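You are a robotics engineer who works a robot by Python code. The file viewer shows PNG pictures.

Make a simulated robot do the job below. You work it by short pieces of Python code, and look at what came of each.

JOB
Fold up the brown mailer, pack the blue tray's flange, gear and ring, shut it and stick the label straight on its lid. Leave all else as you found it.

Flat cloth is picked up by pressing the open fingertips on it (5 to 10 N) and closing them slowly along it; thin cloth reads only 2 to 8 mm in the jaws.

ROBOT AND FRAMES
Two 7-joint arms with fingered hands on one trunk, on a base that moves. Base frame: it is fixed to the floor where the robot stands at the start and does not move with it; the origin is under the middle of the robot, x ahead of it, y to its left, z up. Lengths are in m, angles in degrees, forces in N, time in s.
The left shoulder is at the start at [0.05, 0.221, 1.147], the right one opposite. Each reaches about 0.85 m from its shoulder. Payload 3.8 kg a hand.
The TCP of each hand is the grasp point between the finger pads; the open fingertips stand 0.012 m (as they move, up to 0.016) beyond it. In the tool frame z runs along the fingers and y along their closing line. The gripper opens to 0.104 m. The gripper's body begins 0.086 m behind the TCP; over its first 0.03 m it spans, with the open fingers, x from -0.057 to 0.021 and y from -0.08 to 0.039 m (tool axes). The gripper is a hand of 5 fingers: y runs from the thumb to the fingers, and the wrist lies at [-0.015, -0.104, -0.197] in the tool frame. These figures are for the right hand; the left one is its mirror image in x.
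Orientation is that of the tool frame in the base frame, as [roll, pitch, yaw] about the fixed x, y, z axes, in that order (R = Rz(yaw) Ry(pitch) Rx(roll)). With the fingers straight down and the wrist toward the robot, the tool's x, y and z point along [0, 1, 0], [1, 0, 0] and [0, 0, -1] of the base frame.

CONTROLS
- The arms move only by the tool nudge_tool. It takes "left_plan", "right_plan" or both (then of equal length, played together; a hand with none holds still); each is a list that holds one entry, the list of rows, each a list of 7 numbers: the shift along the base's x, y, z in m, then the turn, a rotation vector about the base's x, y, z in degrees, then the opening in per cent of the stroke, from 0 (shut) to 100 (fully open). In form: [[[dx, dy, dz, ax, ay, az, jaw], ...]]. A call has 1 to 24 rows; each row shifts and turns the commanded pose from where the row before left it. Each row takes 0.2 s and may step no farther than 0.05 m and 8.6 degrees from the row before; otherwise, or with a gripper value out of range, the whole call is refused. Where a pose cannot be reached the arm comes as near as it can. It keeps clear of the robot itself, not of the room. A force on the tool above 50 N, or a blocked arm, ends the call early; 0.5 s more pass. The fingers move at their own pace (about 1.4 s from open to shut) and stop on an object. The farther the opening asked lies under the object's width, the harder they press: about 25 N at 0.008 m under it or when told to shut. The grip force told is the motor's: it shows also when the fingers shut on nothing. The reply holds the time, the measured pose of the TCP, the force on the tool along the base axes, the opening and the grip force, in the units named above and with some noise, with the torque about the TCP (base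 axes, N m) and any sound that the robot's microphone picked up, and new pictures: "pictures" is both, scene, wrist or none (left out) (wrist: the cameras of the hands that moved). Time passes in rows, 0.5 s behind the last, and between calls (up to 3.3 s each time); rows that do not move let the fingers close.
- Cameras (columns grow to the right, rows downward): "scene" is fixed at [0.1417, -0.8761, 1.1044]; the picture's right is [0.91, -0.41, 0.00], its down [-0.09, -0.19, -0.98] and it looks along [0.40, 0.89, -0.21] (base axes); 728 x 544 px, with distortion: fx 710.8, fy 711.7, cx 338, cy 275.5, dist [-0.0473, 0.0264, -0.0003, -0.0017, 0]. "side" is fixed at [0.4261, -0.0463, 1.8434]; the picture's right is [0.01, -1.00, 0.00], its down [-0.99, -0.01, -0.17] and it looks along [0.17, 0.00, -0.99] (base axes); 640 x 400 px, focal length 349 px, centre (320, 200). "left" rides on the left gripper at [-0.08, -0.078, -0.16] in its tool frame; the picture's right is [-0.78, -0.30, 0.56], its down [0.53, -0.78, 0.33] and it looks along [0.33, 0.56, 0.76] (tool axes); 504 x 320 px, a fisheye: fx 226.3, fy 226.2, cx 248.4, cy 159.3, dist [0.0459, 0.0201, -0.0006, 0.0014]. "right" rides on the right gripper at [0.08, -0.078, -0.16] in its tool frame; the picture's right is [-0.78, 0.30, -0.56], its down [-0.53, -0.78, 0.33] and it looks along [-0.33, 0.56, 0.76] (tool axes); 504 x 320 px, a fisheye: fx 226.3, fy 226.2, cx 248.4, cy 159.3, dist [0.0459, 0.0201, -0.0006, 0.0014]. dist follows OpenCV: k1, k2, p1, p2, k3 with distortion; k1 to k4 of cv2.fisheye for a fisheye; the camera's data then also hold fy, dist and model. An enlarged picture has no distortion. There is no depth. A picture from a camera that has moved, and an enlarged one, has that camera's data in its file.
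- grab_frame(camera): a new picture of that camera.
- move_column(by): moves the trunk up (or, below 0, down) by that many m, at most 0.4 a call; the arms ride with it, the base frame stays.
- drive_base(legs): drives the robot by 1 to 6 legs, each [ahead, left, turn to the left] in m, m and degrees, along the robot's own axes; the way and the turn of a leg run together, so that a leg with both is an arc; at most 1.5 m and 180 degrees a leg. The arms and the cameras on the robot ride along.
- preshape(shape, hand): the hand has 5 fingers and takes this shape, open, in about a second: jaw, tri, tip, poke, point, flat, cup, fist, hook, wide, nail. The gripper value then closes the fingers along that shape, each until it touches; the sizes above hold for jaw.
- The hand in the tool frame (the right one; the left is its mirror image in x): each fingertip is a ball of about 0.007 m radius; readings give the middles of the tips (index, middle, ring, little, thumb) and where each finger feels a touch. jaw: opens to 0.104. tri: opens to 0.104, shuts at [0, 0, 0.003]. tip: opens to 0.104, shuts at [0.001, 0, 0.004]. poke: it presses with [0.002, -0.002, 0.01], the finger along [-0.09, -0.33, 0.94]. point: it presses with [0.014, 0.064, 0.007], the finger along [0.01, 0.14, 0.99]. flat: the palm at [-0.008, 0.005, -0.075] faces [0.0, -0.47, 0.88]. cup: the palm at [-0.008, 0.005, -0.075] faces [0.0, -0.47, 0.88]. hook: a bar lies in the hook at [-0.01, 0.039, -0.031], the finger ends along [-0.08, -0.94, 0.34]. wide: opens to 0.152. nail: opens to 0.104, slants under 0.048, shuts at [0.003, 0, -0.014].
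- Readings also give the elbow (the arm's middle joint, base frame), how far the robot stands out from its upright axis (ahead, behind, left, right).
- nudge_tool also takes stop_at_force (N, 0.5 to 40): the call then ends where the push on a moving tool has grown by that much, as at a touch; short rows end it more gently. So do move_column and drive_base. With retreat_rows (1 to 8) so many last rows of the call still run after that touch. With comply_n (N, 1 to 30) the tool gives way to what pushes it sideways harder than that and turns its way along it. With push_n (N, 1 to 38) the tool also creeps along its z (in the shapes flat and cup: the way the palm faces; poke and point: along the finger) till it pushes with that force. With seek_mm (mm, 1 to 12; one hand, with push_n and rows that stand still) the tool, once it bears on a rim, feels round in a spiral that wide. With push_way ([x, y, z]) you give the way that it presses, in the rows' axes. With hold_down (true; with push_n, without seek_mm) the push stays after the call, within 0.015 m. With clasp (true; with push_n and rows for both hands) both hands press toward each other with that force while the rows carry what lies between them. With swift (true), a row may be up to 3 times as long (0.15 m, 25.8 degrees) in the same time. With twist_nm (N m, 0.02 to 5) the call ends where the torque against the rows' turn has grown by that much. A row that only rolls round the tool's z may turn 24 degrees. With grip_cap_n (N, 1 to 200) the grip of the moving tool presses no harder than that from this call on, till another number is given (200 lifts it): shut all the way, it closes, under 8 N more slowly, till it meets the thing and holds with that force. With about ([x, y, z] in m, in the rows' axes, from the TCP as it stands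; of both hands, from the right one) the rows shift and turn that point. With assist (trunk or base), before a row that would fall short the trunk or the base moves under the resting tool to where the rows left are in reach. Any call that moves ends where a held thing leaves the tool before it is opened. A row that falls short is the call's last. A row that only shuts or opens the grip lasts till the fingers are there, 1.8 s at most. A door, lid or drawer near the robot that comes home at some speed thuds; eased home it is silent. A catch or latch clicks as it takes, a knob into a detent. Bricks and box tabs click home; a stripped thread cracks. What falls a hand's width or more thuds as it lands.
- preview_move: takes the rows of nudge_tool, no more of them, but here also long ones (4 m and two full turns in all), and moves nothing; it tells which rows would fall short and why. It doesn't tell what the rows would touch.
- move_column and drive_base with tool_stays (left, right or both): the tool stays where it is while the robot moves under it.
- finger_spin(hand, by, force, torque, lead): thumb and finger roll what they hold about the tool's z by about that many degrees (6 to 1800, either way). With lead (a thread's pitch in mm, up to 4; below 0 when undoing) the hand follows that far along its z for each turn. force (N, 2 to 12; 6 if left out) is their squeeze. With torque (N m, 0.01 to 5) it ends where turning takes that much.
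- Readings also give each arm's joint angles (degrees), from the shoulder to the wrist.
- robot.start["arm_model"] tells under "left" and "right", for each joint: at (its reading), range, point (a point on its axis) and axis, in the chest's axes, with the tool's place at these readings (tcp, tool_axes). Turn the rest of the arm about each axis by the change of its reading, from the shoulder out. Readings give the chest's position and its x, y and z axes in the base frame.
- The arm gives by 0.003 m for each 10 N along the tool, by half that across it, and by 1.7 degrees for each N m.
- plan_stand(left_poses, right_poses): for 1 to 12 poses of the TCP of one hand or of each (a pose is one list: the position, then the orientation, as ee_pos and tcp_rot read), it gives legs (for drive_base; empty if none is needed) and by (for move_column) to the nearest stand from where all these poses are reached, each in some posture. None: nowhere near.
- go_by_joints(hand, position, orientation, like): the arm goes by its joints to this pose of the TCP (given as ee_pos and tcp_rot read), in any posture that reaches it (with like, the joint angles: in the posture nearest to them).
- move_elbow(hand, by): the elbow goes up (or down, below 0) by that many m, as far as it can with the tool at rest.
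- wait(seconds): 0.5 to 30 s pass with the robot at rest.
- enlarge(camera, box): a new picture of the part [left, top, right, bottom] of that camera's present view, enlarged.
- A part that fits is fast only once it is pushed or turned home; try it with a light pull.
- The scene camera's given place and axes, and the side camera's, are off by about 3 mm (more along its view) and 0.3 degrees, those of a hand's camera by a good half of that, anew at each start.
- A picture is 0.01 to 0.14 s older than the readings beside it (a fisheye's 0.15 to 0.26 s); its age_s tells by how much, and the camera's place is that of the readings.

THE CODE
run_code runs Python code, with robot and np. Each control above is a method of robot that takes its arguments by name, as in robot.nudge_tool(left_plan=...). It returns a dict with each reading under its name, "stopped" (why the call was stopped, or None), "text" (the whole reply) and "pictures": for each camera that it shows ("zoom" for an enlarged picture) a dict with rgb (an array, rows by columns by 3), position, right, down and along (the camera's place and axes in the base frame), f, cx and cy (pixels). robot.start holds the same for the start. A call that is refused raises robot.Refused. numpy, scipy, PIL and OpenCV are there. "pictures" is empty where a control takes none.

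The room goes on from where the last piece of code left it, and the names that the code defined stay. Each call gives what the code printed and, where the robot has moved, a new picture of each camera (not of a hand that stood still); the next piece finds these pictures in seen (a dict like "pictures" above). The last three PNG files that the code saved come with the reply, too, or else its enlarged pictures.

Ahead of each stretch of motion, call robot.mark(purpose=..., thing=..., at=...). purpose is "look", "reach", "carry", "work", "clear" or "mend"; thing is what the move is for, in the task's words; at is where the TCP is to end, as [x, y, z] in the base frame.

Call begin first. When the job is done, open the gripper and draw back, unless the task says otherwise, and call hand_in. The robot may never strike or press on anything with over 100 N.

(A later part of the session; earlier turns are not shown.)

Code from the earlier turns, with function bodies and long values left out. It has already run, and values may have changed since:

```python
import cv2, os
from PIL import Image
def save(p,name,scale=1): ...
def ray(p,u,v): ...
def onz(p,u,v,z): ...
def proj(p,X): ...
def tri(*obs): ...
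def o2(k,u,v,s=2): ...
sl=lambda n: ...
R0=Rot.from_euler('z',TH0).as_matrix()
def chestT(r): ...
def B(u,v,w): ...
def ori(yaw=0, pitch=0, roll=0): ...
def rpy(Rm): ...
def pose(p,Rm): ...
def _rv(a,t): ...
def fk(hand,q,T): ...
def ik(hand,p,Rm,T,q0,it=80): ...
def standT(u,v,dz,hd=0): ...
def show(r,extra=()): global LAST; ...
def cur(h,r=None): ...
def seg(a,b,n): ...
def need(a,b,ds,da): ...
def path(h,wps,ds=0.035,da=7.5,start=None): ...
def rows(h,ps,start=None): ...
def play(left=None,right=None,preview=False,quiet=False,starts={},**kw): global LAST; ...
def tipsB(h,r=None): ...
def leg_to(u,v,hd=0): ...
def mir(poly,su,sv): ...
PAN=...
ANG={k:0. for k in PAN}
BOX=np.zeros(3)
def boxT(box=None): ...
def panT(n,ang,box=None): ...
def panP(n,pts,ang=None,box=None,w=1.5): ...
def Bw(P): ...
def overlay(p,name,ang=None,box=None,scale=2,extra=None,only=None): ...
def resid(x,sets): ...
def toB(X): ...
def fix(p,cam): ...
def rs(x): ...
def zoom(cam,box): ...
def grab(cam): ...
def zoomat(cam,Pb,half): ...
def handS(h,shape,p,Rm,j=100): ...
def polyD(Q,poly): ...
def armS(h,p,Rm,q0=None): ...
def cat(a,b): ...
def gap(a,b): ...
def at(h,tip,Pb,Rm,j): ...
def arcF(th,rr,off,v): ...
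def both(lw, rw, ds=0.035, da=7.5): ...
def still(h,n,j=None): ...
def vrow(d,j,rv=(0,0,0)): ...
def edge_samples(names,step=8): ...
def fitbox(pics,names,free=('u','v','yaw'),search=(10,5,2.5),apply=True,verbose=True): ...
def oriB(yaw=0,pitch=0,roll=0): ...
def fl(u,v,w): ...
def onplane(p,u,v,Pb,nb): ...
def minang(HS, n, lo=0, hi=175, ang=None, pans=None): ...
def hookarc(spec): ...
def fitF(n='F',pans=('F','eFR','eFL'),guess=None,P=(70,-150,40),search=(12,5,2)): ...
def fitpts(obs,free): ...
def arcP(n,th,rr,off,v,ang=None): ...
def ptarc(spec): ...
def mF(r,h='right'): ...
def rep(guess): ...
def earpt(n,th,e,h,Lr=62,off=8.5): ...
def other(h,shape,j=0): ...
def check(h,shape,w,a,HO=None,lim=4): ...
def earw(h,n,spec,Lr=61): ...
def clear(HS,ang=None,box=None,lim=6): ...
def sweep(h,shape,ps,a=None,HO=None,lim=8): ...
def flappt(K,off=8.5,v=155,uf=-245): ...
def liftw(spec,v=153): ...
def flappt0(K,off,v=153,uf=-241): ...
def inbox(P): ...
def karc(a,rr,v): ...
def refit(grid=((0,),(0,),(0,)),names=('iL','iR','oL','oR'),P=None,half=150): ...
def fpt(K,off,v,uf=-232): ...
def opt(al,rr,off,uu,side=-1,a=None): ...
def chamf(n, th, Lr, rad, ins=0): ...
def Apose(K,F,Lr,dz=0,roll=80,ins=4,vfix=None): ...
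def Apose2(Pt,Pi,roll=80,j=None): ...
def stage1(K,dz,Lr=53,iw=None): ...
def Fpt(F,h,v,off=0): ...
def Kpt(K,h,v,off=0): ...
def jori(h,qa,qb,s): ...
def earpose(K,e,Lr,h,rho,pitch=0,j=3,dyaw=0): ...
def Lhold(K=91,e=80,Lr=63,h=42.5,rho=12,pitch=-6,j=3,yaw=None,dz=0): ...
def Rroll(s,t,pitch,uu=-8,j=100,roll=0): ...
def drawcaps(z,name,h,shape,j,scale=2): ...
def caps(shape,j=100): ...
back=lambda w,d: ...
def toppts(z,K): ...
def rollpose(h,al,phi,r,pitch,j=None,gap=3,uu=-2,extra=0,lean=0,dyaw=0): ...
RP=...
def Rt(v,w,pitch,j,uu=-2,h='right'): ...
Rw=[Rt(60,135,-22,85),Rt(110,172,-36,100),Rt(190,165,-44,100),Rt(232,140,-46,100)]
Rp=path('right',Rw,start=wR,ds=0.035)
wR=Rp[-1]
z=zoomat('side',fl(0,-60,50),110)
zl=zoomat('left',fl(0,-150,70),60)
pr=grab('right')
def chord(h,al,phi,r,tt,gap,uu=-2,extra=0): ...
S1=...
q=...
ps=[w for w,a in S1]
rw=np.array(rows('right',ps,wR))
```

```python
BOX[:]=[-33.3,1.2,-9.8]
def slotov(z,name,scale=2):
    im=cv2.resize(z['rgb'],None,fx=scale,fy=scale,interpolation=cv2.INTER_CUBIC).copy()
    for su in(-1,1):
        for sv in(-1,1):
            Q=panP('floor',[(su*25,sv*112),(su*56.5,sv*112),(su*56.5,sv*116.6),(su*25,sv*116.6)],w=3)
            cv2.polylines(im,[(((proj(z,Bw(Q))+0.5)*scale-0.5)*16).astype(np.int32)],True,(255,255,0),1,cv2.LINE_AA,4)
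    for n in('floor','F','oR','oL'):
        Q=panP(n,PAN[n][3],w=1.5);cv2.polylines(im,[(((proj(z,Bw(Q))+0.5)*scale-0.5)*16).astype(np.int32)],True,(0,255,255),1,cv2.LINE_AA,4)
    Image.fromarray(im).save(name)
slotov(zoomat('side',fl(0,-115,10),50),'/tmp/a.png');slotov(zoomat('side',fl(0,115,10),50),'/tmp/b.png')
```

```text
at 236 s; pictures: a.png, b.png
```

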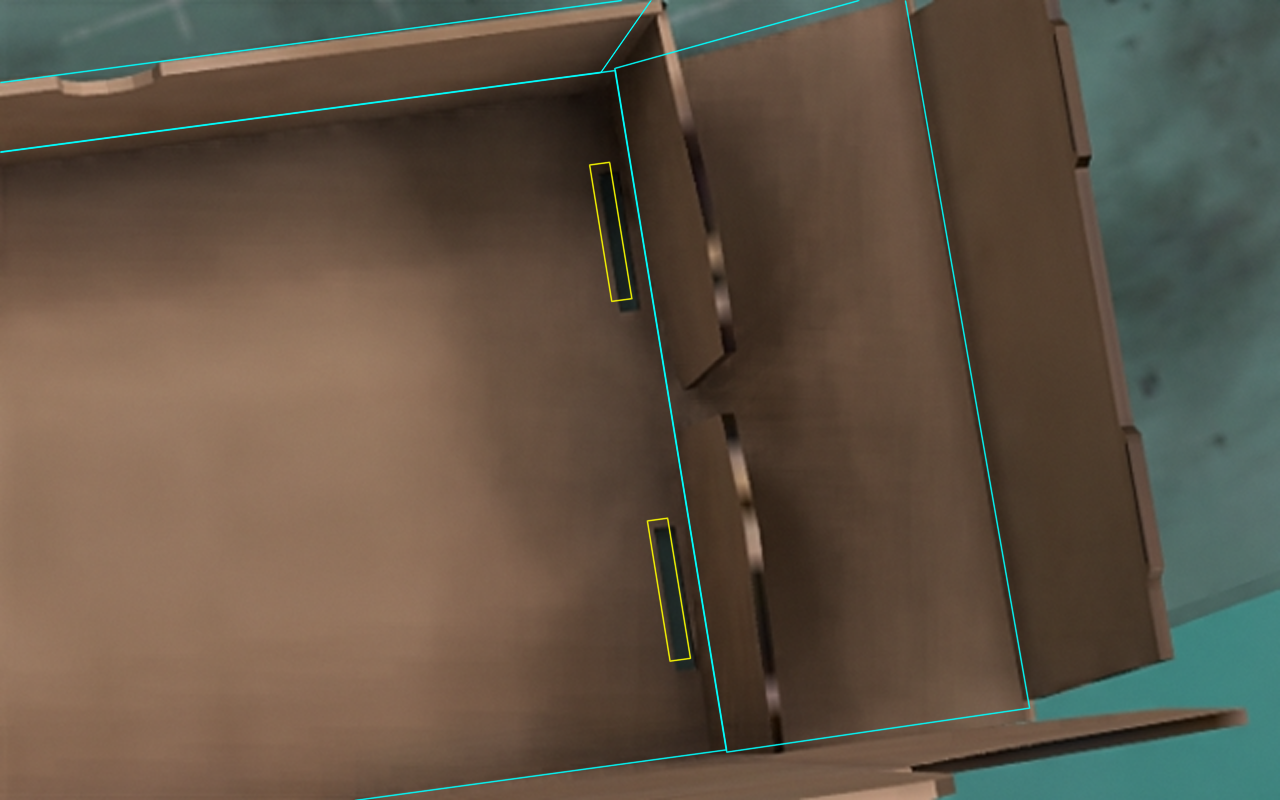

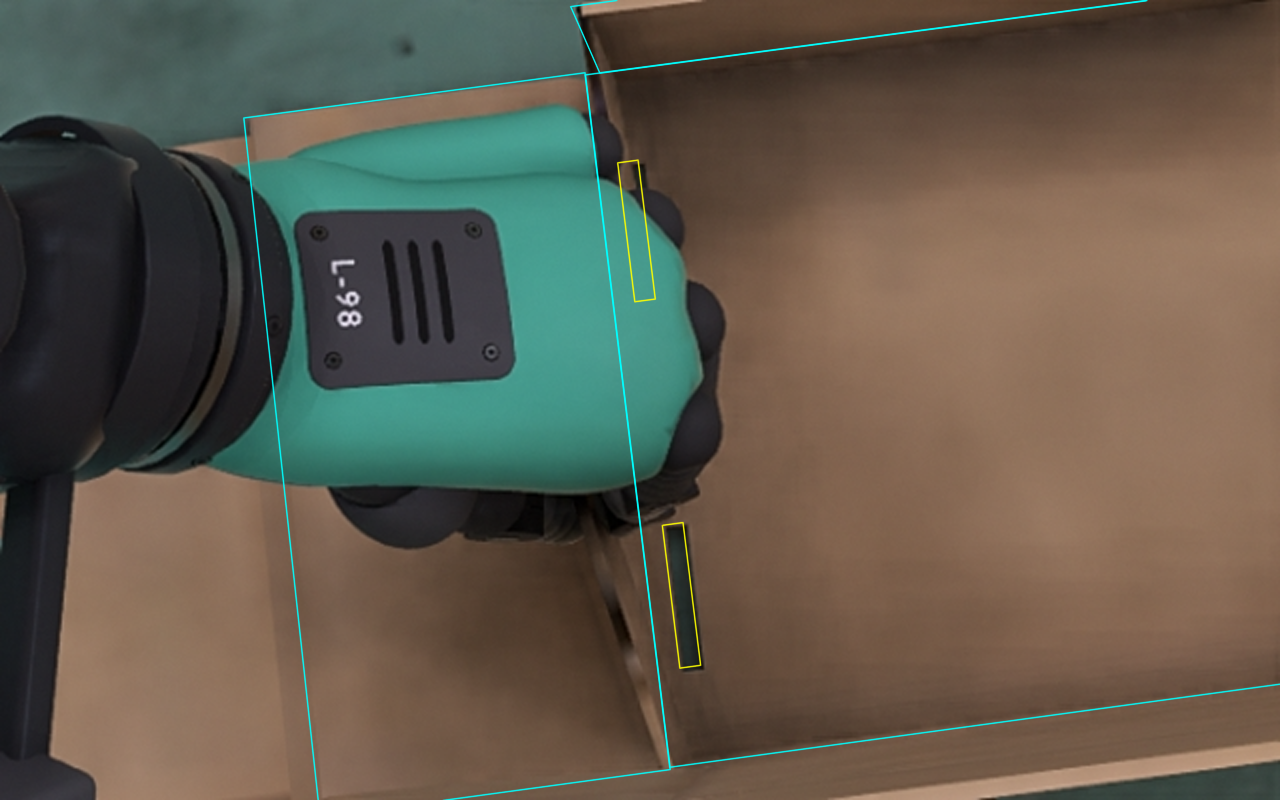

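```python
BOX[:]=[-34.6,0.2,-10.1]
S1=[rollpose('right',45,37,50,-46,90,extra=-30),rollpose('right',45,37,50,-46,85,extra=-3),rollpose('right',56,37,50,-47,82),rollpose('right',67,38,50,-48,78),rollpose('right',78,39,50,-49,74),rollpose('right',88,41,50,-50,68)]
S1+=[chord('right',90,*t) for t in ((50,49,-15,7),(59,48,-16,4),(68,48,-18,2.5),(77,48,-19,2),(86,48,-21,2),(95,48,-23,2),(104,48,-26,2))]
ps=[w for w,a in S1]
robot.mark(purpose='work',thing='brown mailer: right inner wall',at=ps[-1][0].tolist())
r=play(right=ps+[ps[-1]]*2,starts={'right':wR});wR=ps[-1];print(mF(r),mF(r,'left'))
ANG.update(oR=90,sR=52,iR=52,eFR=90,eKR=90)
z=zoomat('side',fl(0,-20,50),110);overlay(z,'/tmp/s.png',scale=2,extra=tipsB('right'))
overlay(zoomat('left',fl(0,-110,60),60),'/tmp/l.png',scale=2,only=['floor','oR','sR','iR','eFR','eKR'])
overlay(grab('right'),'/tmp/r.png',scale=2,only=['floor','oR','sR','iR','eFR','eKR'])
print(inbox(tipsB('right')).round(1))
```

```text
t 239.2 stopped: None
  left B [-33.7 132.6  46. ] F [ 1.6 -0.8  7.9] w 0.0 g 14.7 tip q [ 52.  24. -37.  65.  84. -96. -69.]
     idx [-37.4 129.4  42.5] thumb [-32.8 139.9  42.5]
  right B [ -57.3 -102.3   89.5] F [ -2.  -13.4  35.6] w 0.0481 g 0.8 jaw q [ 34.  45. -34.  96. 102. -63. -61.]
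     idx [-57.4 -69.   98.2] thumb [ -62.4 -113.6   88.6]
  * left_mean force [1.52, -0.35, 7.67]
  * left_touch [[-0.0019, -0.0002, 0.0046], None, [0.0336, 0.0185, -0.0302], None, [0.0009, -0.0035, 0.003]]
  * right_mean force [2.38, -12.74, 35.65]
  * right_touch [None, [-0.0068, 0.0349, 0.012], None, None, [0.005, -0.0102, 0.0047]]
  * right joints allow a turn about the tool's z of [200.0, -130.0]
[ -1.71 -12.85  35.65] [ 1.34 -0.81  7.67]
[[ -10.3  -72.2   98.2]
 [   7.1  -70.    99.9]
 [  22.3  -76.2  100.8]
 [  38.5  -79.2  114.1]
 [  -7.4 -117.    88.6]]
at 239 s; pictures: scene, right, side, s.png, l.png, r.png
```

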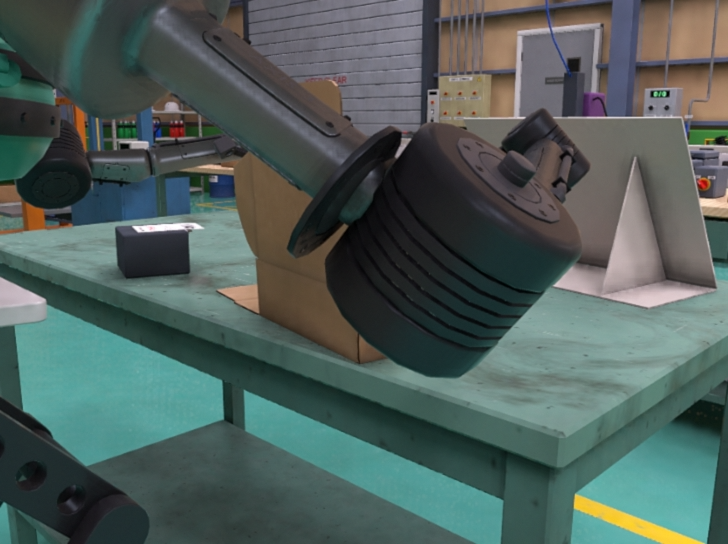

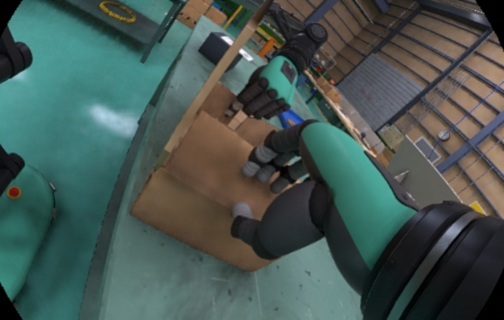

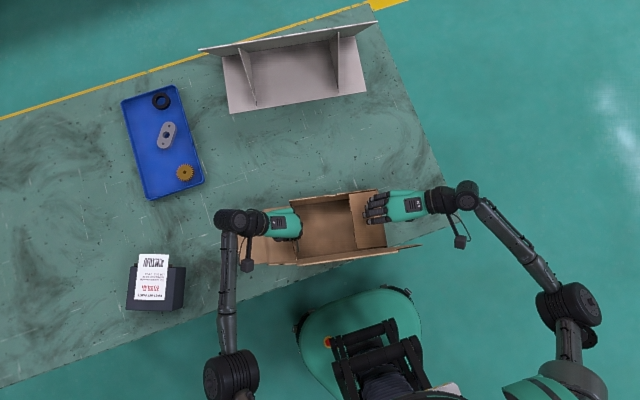

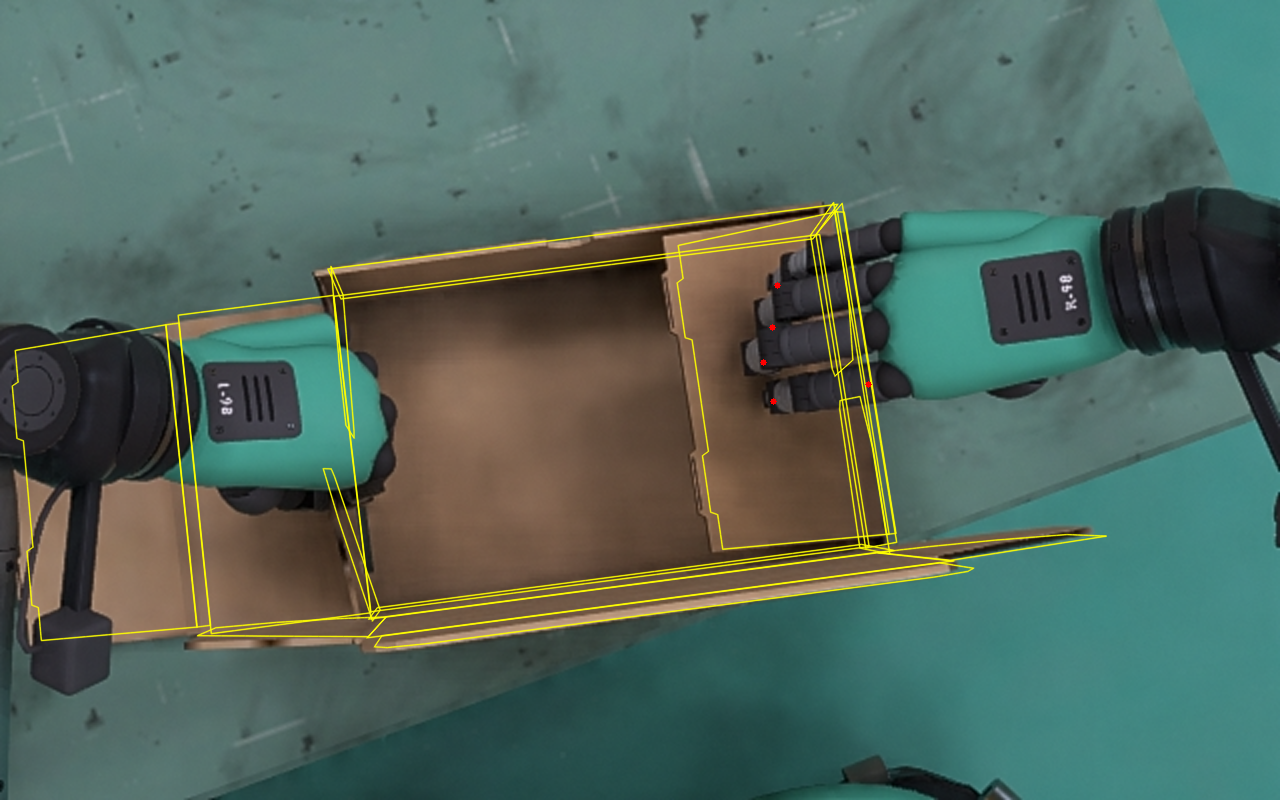

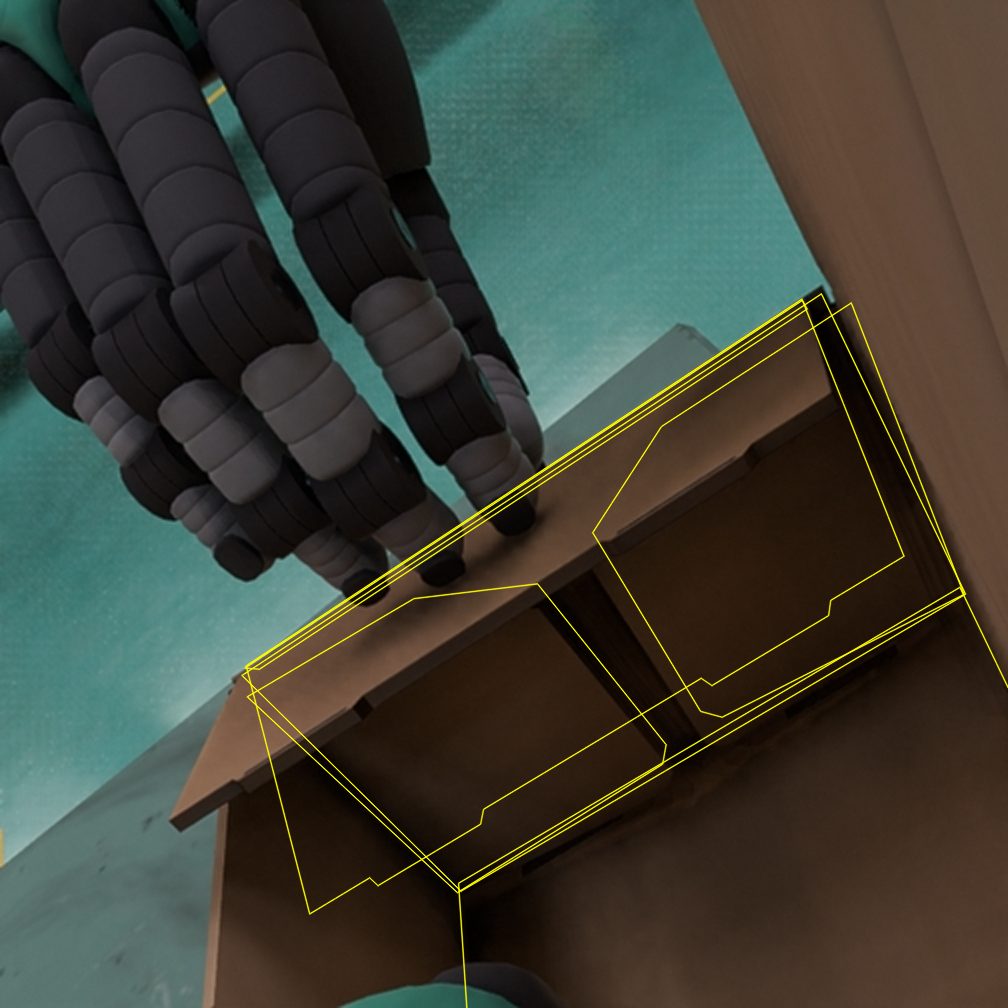

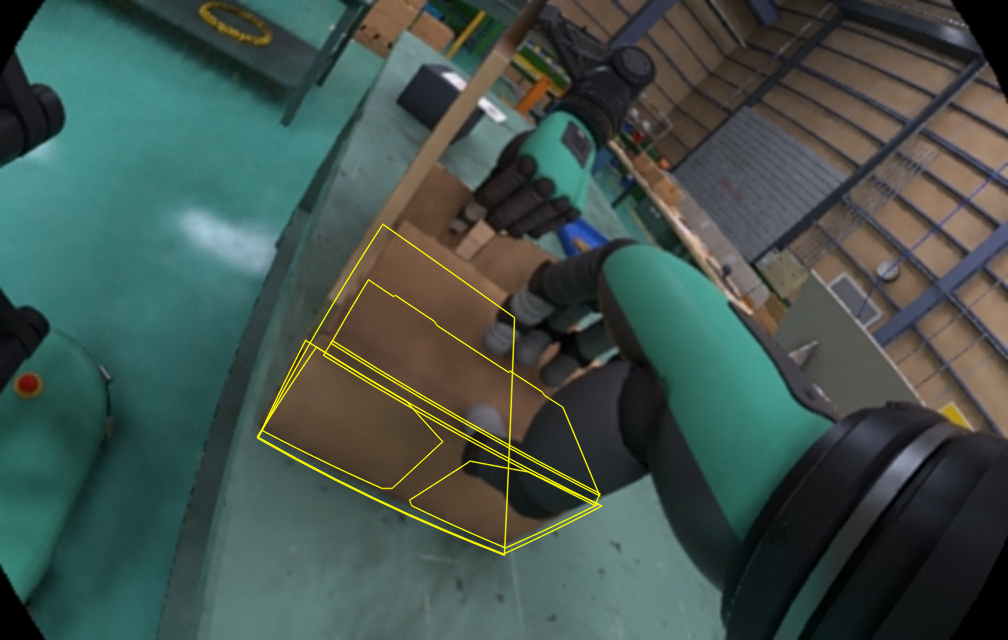

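```python
b_old=BOX.copy();BOX[:2]+=np.array([-0.3,5.3]);BOX[2]+=0.6
A_=Rt(72,102,-8,38);B_=Rt(72,101,-7,82);C_=Rt(72,98,-32,80)
ps=seg(wR,A_,4)+seg(A_,B_,4)+seg(B_,C_,4)
robot.mark(purpose='mend',thing='brown mailer: right inner wall',at=ps[-1][0].tolist())
r=play(right=ps+[ps[-1]]*2,starts={'right':wR});wR=ps[-1];print(mF(r),mF(r,'left'))
ANG.update(oR=88,sR=40,iR=40)
z=zoomat('side',fl(0,-20,50),110);slotov(z,'/tmp/s.png')
overlay(zoomat('left',fl(0,-110,60),60),'/tmp/l.png',scale=2,only=['floor','oR','sR','iR','eFR','eKR'])
overlay(grab('right'),'/tmp/r.png',scale=2,only=['floor','oR','sR','iR','eFR','eKR'])
print(inbox(tipsB('right')).round(1))
```

```text
t 242.3 stopped: None
  left B [-33.  132.6  45.3] F [-2.5 -0.9  9.7] w 0.0 g 15.0 tip q [ 52.  24. -36.  66.  84. -96. -69.]
     idx [-36.4 127.9  41.5] thumb [-32.5 139.5  42. ]
  right B [ -58.8 -106.7   74.5] F [0.2 0.5 2.7] w 0.0836 g 0.0 jaw q [ 28.  44. -29.  92. 112. -62. -73.]
     idx [-56.6 -62.3  97.9] thumb [ -65.8 -146.9   46.3]
  * left_mean force [-2.38, -0.87, 9.15]
  * left_touch [[-0.0021, 0.0013, 0.0038], None, [0.0332, 0.0175, -0.0311], None, [-0.0011, -0.0017, 0.0029]]
  * right_mean force [-0.02, 0.17, 1.69]
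  * right_touch [None, [-0.01, 0.0501, 0.0123], None, None, None]
  * right joints allow a turn about the tool's z of [40.0, -120.0]
[0.03 0.17 1.69] [-2.53 -0.09  9.15]
[[ -10.2  -70.4   97.9]
 [   5.9  -70.7   97.3]
 [  22.4  -72.3  101. ]
 [  37.9  -80.3  114.1]
 [  -5.3 -155.5   46.3]]
at 242 s; pictures: scene, right, side, s.png, l.png, r.png
```

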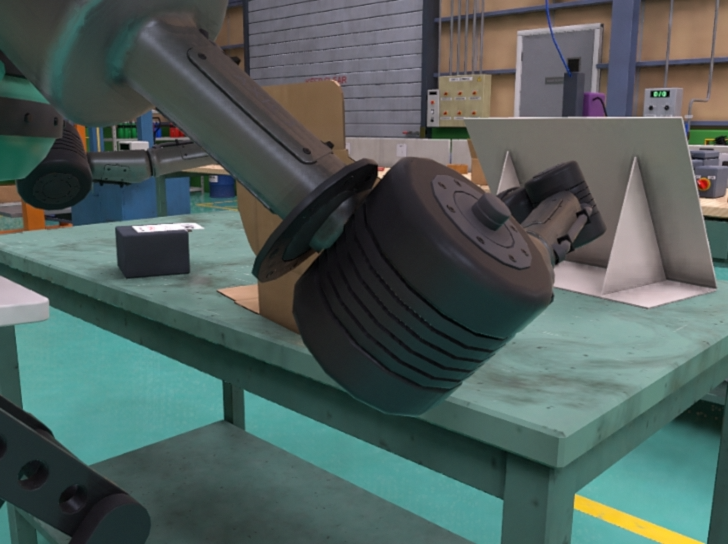

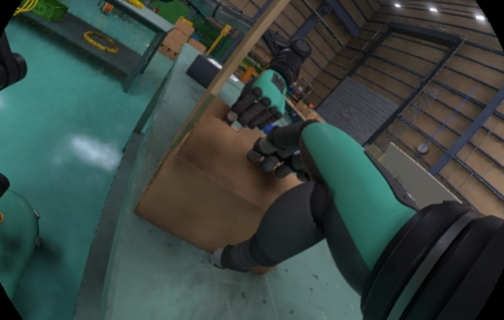

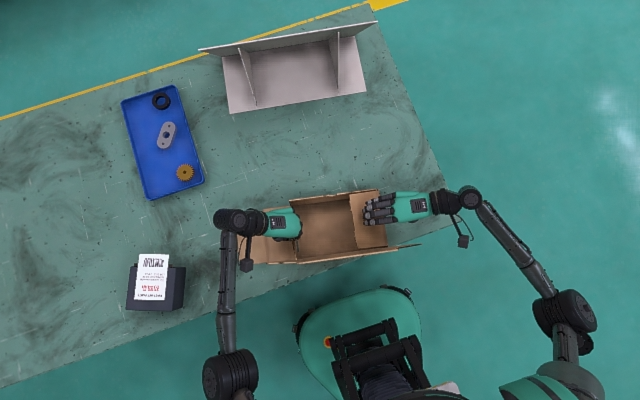

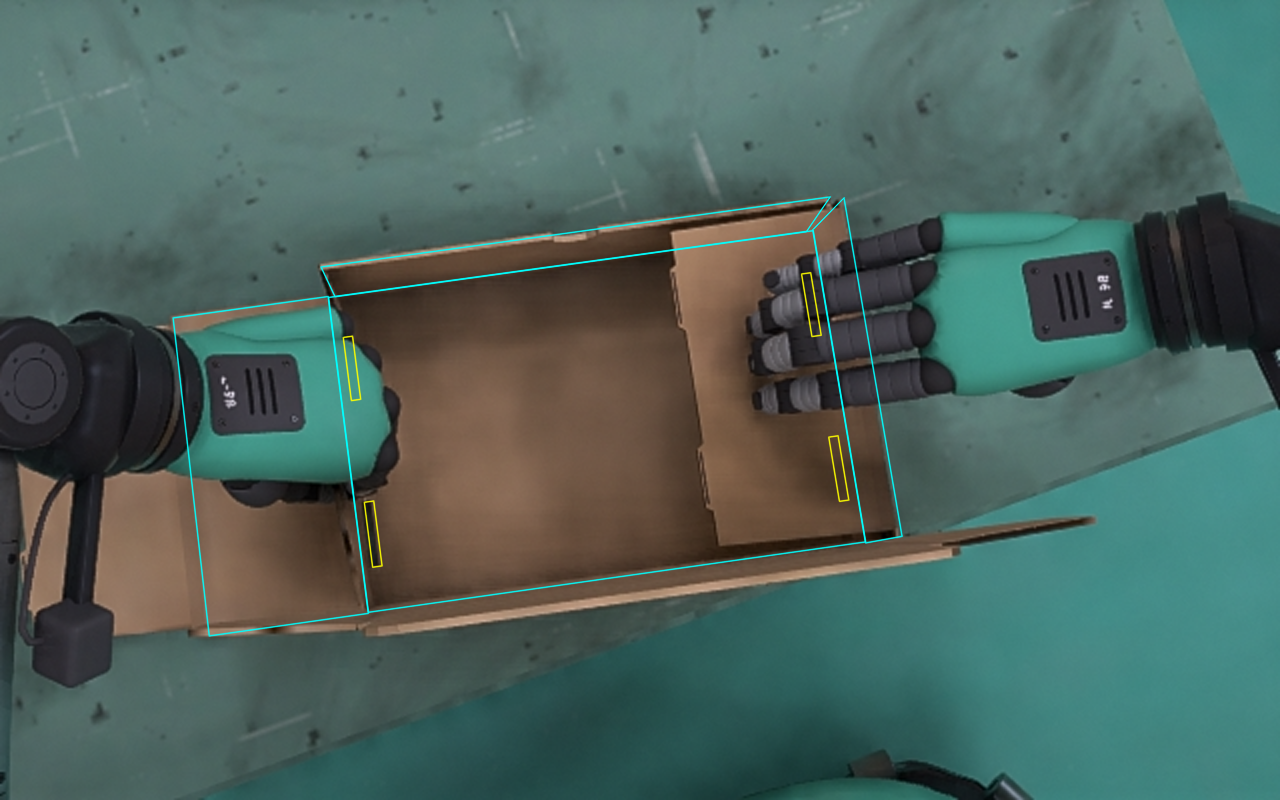

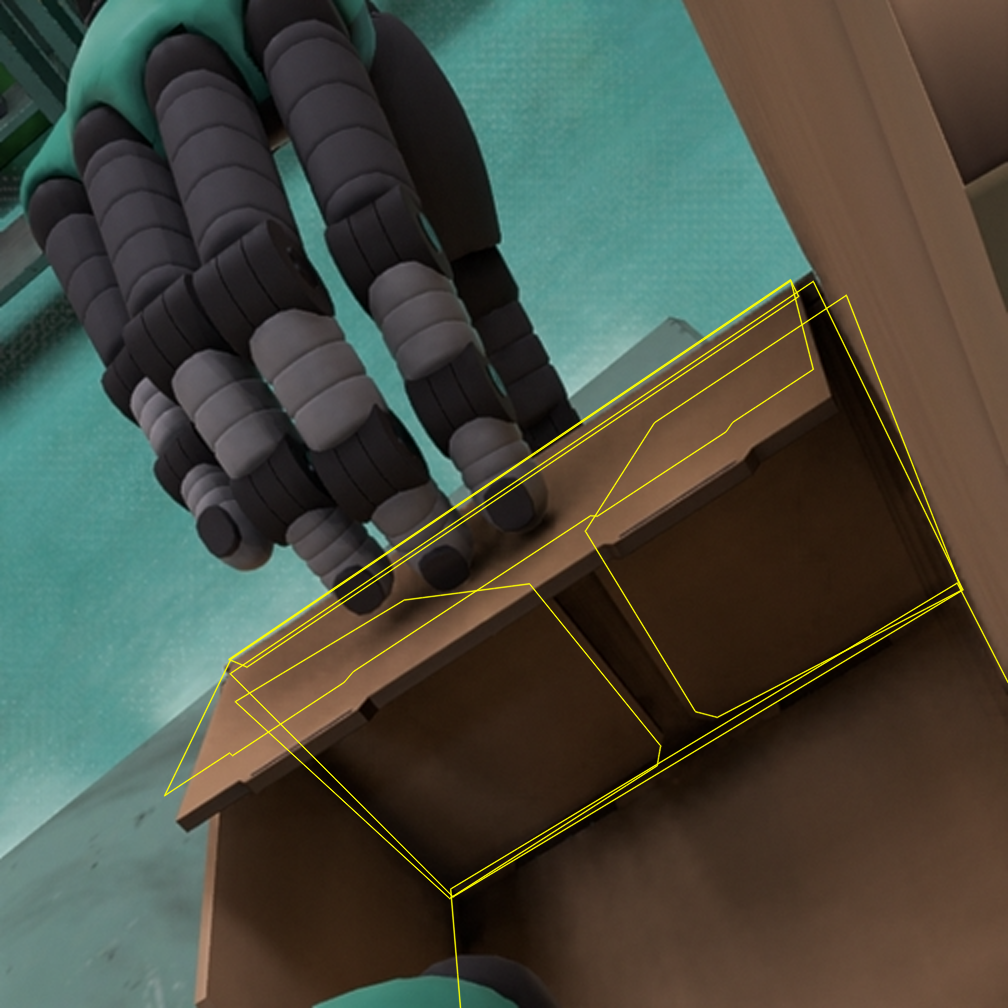

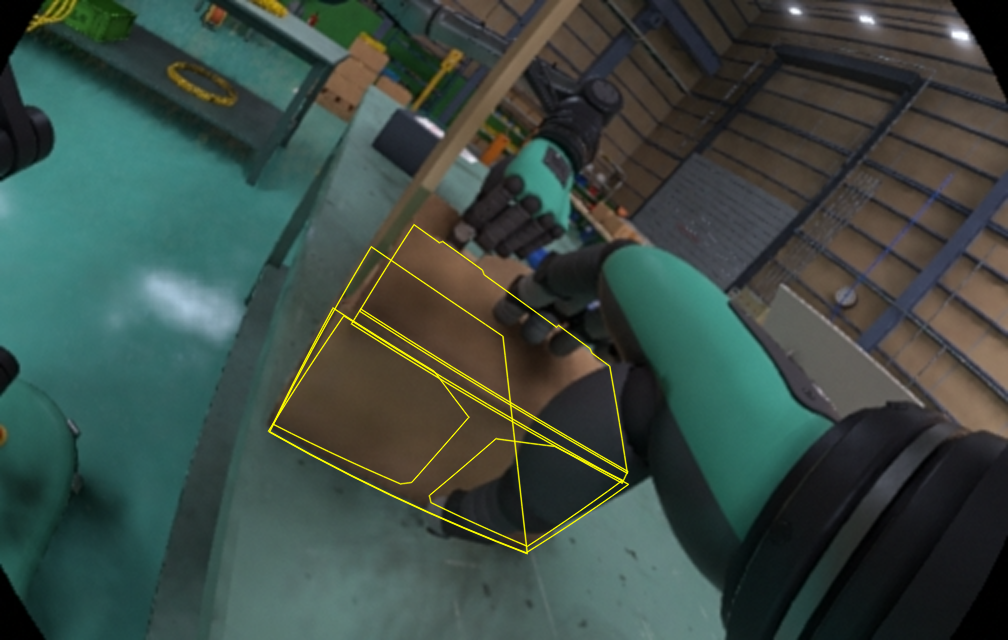

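```python
BOX[1]+=0.8
S2=[chord('right',90,*t) for t in ((88,46,-32,16),(94,46,-31,9),(102,47,-31,4),(111,47,-32,2),(120,48,-34,1.5),(129,48,-38,1.5),(138,49,-42,1.5),(146,50,-46,1.5),(153,50,-49,1.5))]
q=None
for w,a in S2:
    A,q,e=armS('right',*w[:2],q);HA=cat(handS('right','jaw',*w),A)
    print(a['sR']*2,inbox(toB(w[0]))[0].round(),round(w[2]),{k:v for k,v in clear(HA,a,lim=6).items() if (k!='iR:fin' or v<-1.5) and k[0]!='e'},round(e*1000))
ps=[w for w,a in S2]
robot.mark(purpose='work',thing='brown mailer: right inner wall',at=ps[-1][0].tolist())
r=play(right=ps+[ps[-1]]*2,starts={'right':wR},stop_at_force=15);wR=ps[-1];print(mF(r),mF(r,'left'))
ANG.update(oR=90,sR=76,iR=76)
z=zoomat('side',fl(0,-20,50),110);slotov(z,'/tmp/s.png')
overlay(zoomat('left',fl(0,-110,40),60),'/tmp/l.png',scale=2,only=['floor','oR','sR','iR'])
overlay(grab('right'),'/tmp/r.png',scale=2,only=['floor','oR','sR','iR'])
print(inbox(tipsB('right')).round(1))
```

```text
88.0 [  -5. -110.   73.] 71 {} 0
94.0 [  -5. -106.   71.] 63 {} 0
102.0 [  -5. -103.   68.] 57 {'oR:th': 3.2} 0
111.0 [  -5. -102.   64.] 52 {'oR:th': 1.0} 0
120.0 [  -5. -102.   59.] 49 {'oR:th': 0.4} 0
129.0 [  -5. -103.   53.] 45 {'oR:th': 0.3} 0
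138.0 [  -5. -104.   47.] 41 {'oR:th': 0.2} 0
146.0 [  -5. -106.   42.] 37 {'oR:th': 0.2} 0
153.0 [  -5. -109.   38.] 32 {'oR:th': 0.1} 0
t 245.3 stopped: None
  left B [-32.9 132.6  45.3] F [-3.6  0.1  9.4] w 0.0 g 15.0 tip q [ 52.  24. -36.  66.  84. -96. -69.]
     idx [-36.3 128.   41.5] thumb [-32.4 139.5  42. ]
  right B [ -57.9 -100.6   33.9] F [-0.1  1.1  0.8] w 0.0402 g 8.9 jaw q [ 38.  43. -42.  94.  92. -63. -56.]
     idx [-59.2 -71.1  36.1] thumb [ -62.1 -118.2   27.4]
  * left_mean force [-2.34, -1.46, 9.5]
  * left_touch [[-0.0023, 0.0009, 0.0037], None, [0.0333, 0.0174, -0.031], None, [0.0001, -0.0017, 0.0032]]
  * right_mean force [-0.25, 1.32, 1.29]
  * right_touch [[0.0066, 0.0236, 0.0058], [-0.0109, 0.0235, 0.0043], None, None, [0.0007, -0.0116, 0.0025]]
  * right joints allow a turn about the tool's z of [140.0, -140.0]
[0.17 1.33 1.29] [-2.68 -0.66  9.5 ]
[[ -11.2  -80.3   36.1]
 [   6.8  -79.7   36.9]
 [  22.2  -76.1   41. ]
 [  38.4  -84.6   51.7]
 [  -6.2 -127.3   27.4]]
at 246 s; pictures: scene, right, side, s.png, l.png, r.png
```

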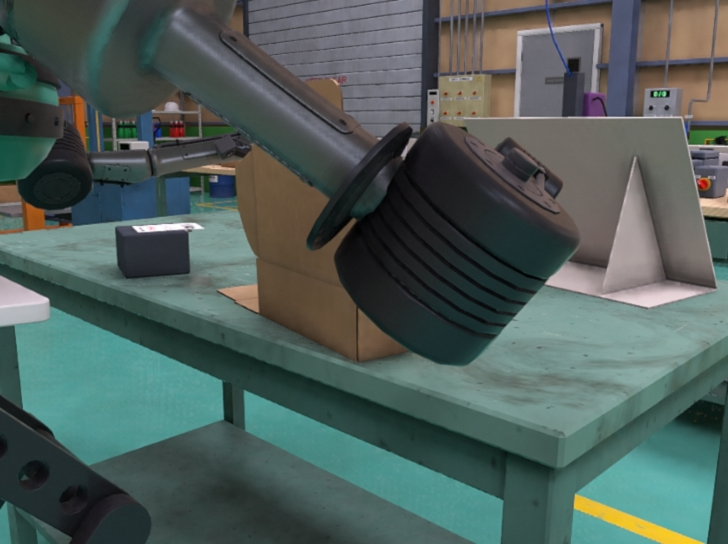

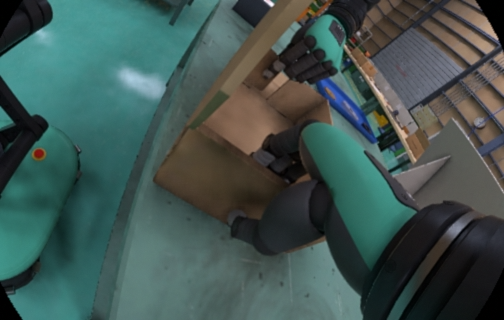

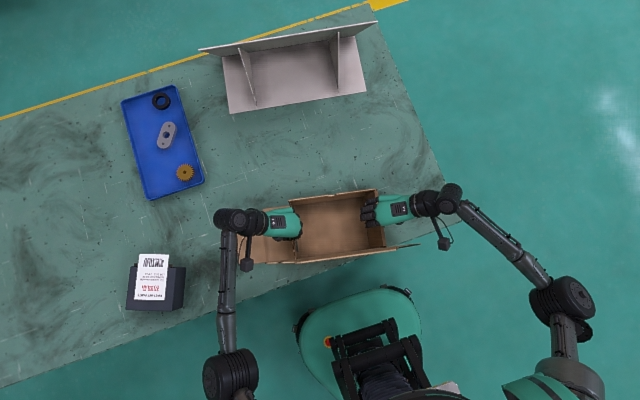

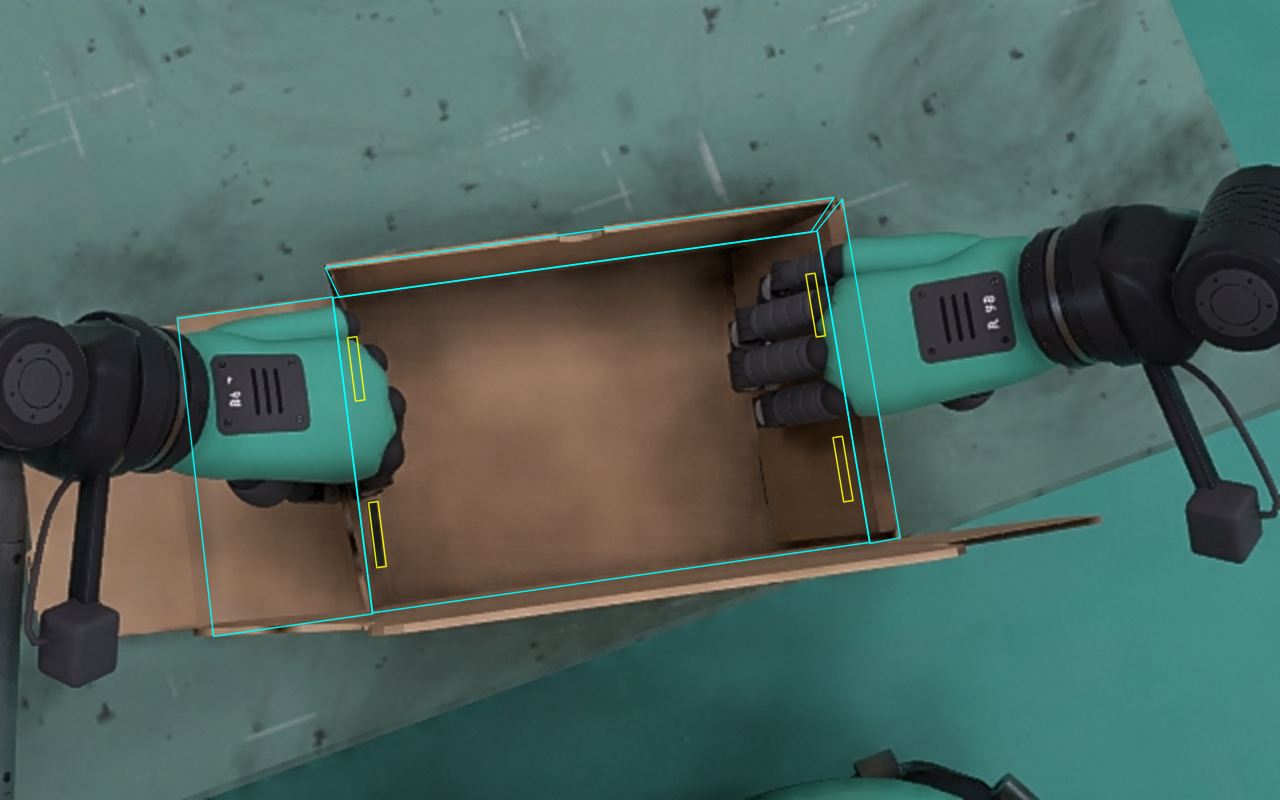

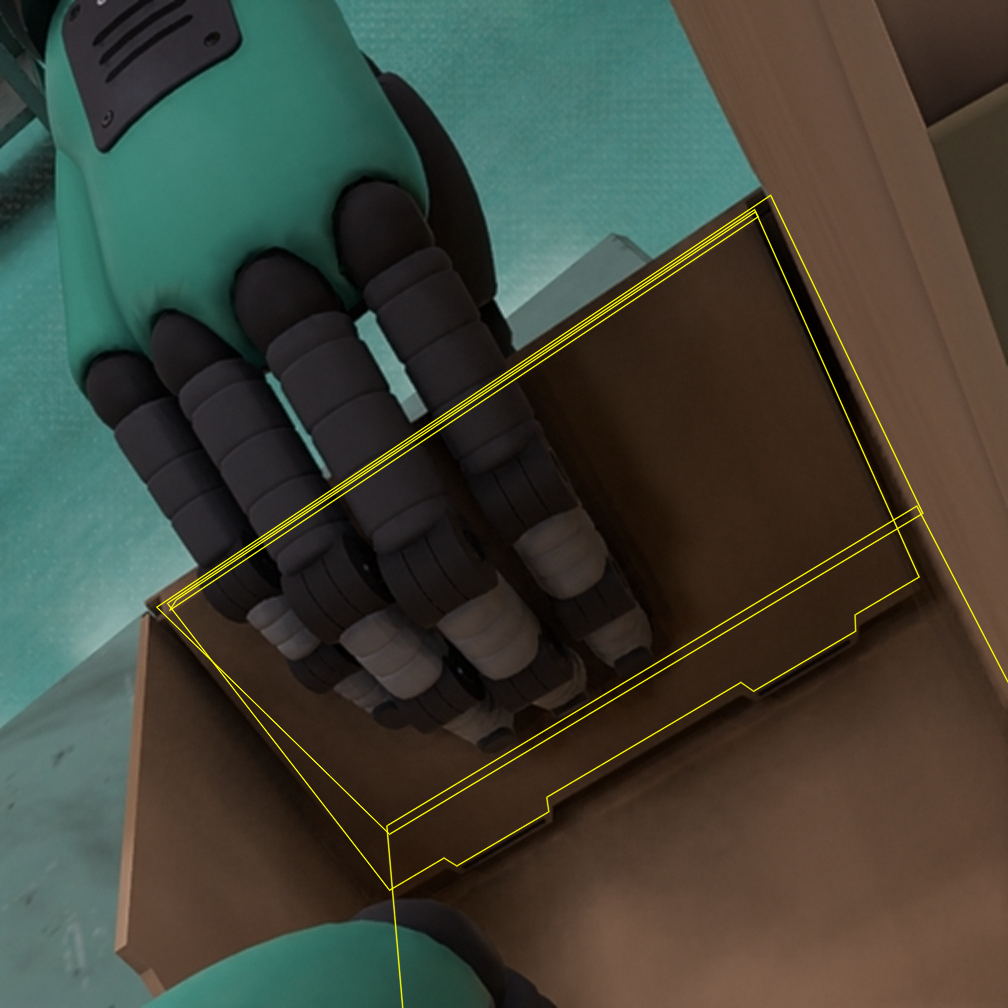

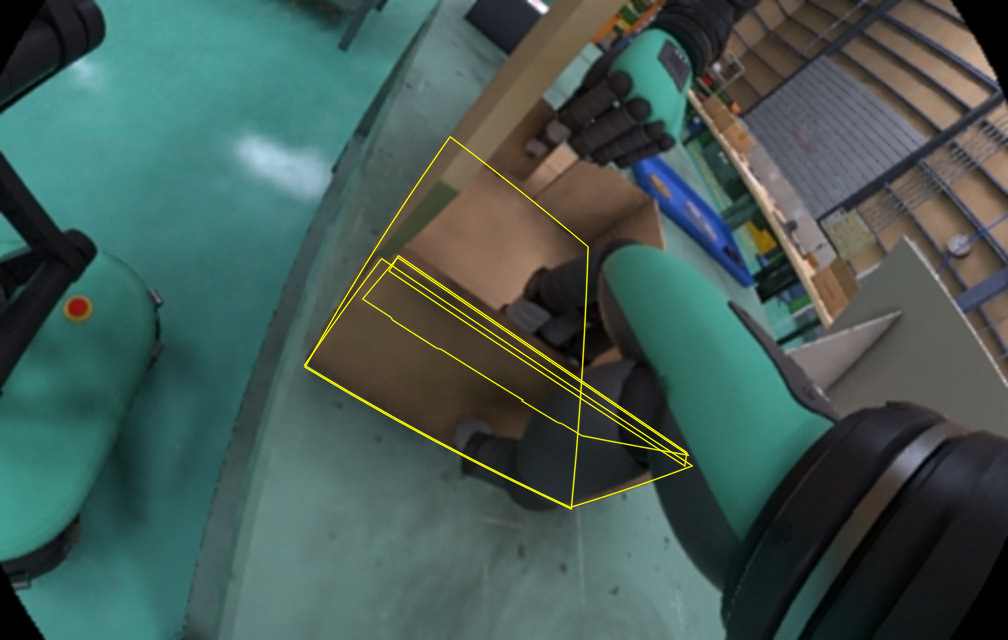

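```python
d=R0@(fl(0,-8,1)-fl(0,0,0))/1000
wE=(wR[0]+d,oriB(90,-7),0)
ps=seg(wR,wE,5)+[wE]*3
robot.mark(purpose='work',thing='brown mailer: right inner wall tabs',at=wE[0].tolist())
r=play(right=ps,starts={'right':wR});wR=wE;print(mF(r),mF(r,'left'));print(r['text'][-700:])
ANG.update(oR=90,sR=90,iR=90)
z=zoomat('side',fl(0,-110,40),55);slotov(z,'/tmp/s.png')
zl=zoomat('left',fl(0,-114,15),45);overlay(zl,'/tmp/l.png',scale=2,only=['iR'])
Image.fromarray(cv2.resize(np.clip(zl['rgb']*2.0,0,255).astype(np.uint8),None,fx=2,fy=2)).save('/tmp/l2.png')
print(inbox(tipsB('right')).round(1))
```

```text
t 247.9 stopped: None
  left B [-32.8 132.5  44.9] F [-1.9 -0.5 10. ] w 0.0 g 15.1 tip q [ 52.  24. -36.  66.  84. -96. -69.]
     idx [-34.2 126.8  40.8] thumb [-32.3 139.4  41.6]
  right B [ -59.8 -103.9   36.6] F [0.8 3.8 0.1] w 0.0235 g 25.4 jaw q [ 41.  43. -44.  95.  88. -66. -52.]
     idx [-62.1 -81.8  35.6] thumb [ -62.9 -114.7   33.3]
  * left_mean force [-0.84, -0.72, 9.31]
  * left_touch [[-0.0025, 0.0009, 0.0037], None, [0.0329, 0.0184, -0.0306], None, [0.0002, -0.0023, 0.0026]]
  * right_mean force [-0.62, 4.12, -0.01]
  * right_touch [[0.0057, 0.0174, 0.0037], [-0.0113, 0.0168, 0.0051], [-0.027, 0.0171, 0.0015], [-0.0433, 0.0146, -0.0109], [0.0009, -0.0064, 0.0018]]
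  * right joints allow a turn about the tool's z of [190.0, -140.0]
[ 0.69  4.11 -0.01] [-1.02 -0.42  9.31]
, 0.0037], [-0.0102, 0.0208, 0.0038], [-0.0279, 0.0224, 0.0], [-0.0431, 0.0195, -0.0132], [0.0013, -0.0114, 0.0019]]
right_touch: [[0.0057, 0.0174, 0.0037], [-0.0113, 0.0168, 0.0051], [-0.027, 0.0171, 0.0015], [-0.0433, 0.0146, -0.0109], [0.0009, -0.0064, 0.0018]]
right_joint angles: [40.6, 43.4, -43.8, 95.0, 88.1, -65.8, -51.9]
right_elbow: [0.3523, -0.5742, 1.0531]
right joints allow a turn about the tool's z of: [190.0, -140.0]
trunk travel left (down, up): [-0.295, 0.162]
robot x, y, heading: [0.0494, -0.2445, 18.3]
stands out: [0.617, 0.351, 0.401, 0.487]
chest position: [0.0408, -0.2478, 1.223]
chest axes: [[0.9478, 0.311, -0.0698], [-0.3118, 0.9501, -0.0003], [0.0662, 0.0221, 0.9976]]
[[ -12.3  -91.4   35.6]
 [   3.8  -91.7   35.4]
 [  21.5  -90.5   39.4]
 [  36.7  -95.    52.1]
 [  -7.6 -123.9   33.3]]
at 248 s; pictures: scene, right, side, s.png, l.png, l2.png
```

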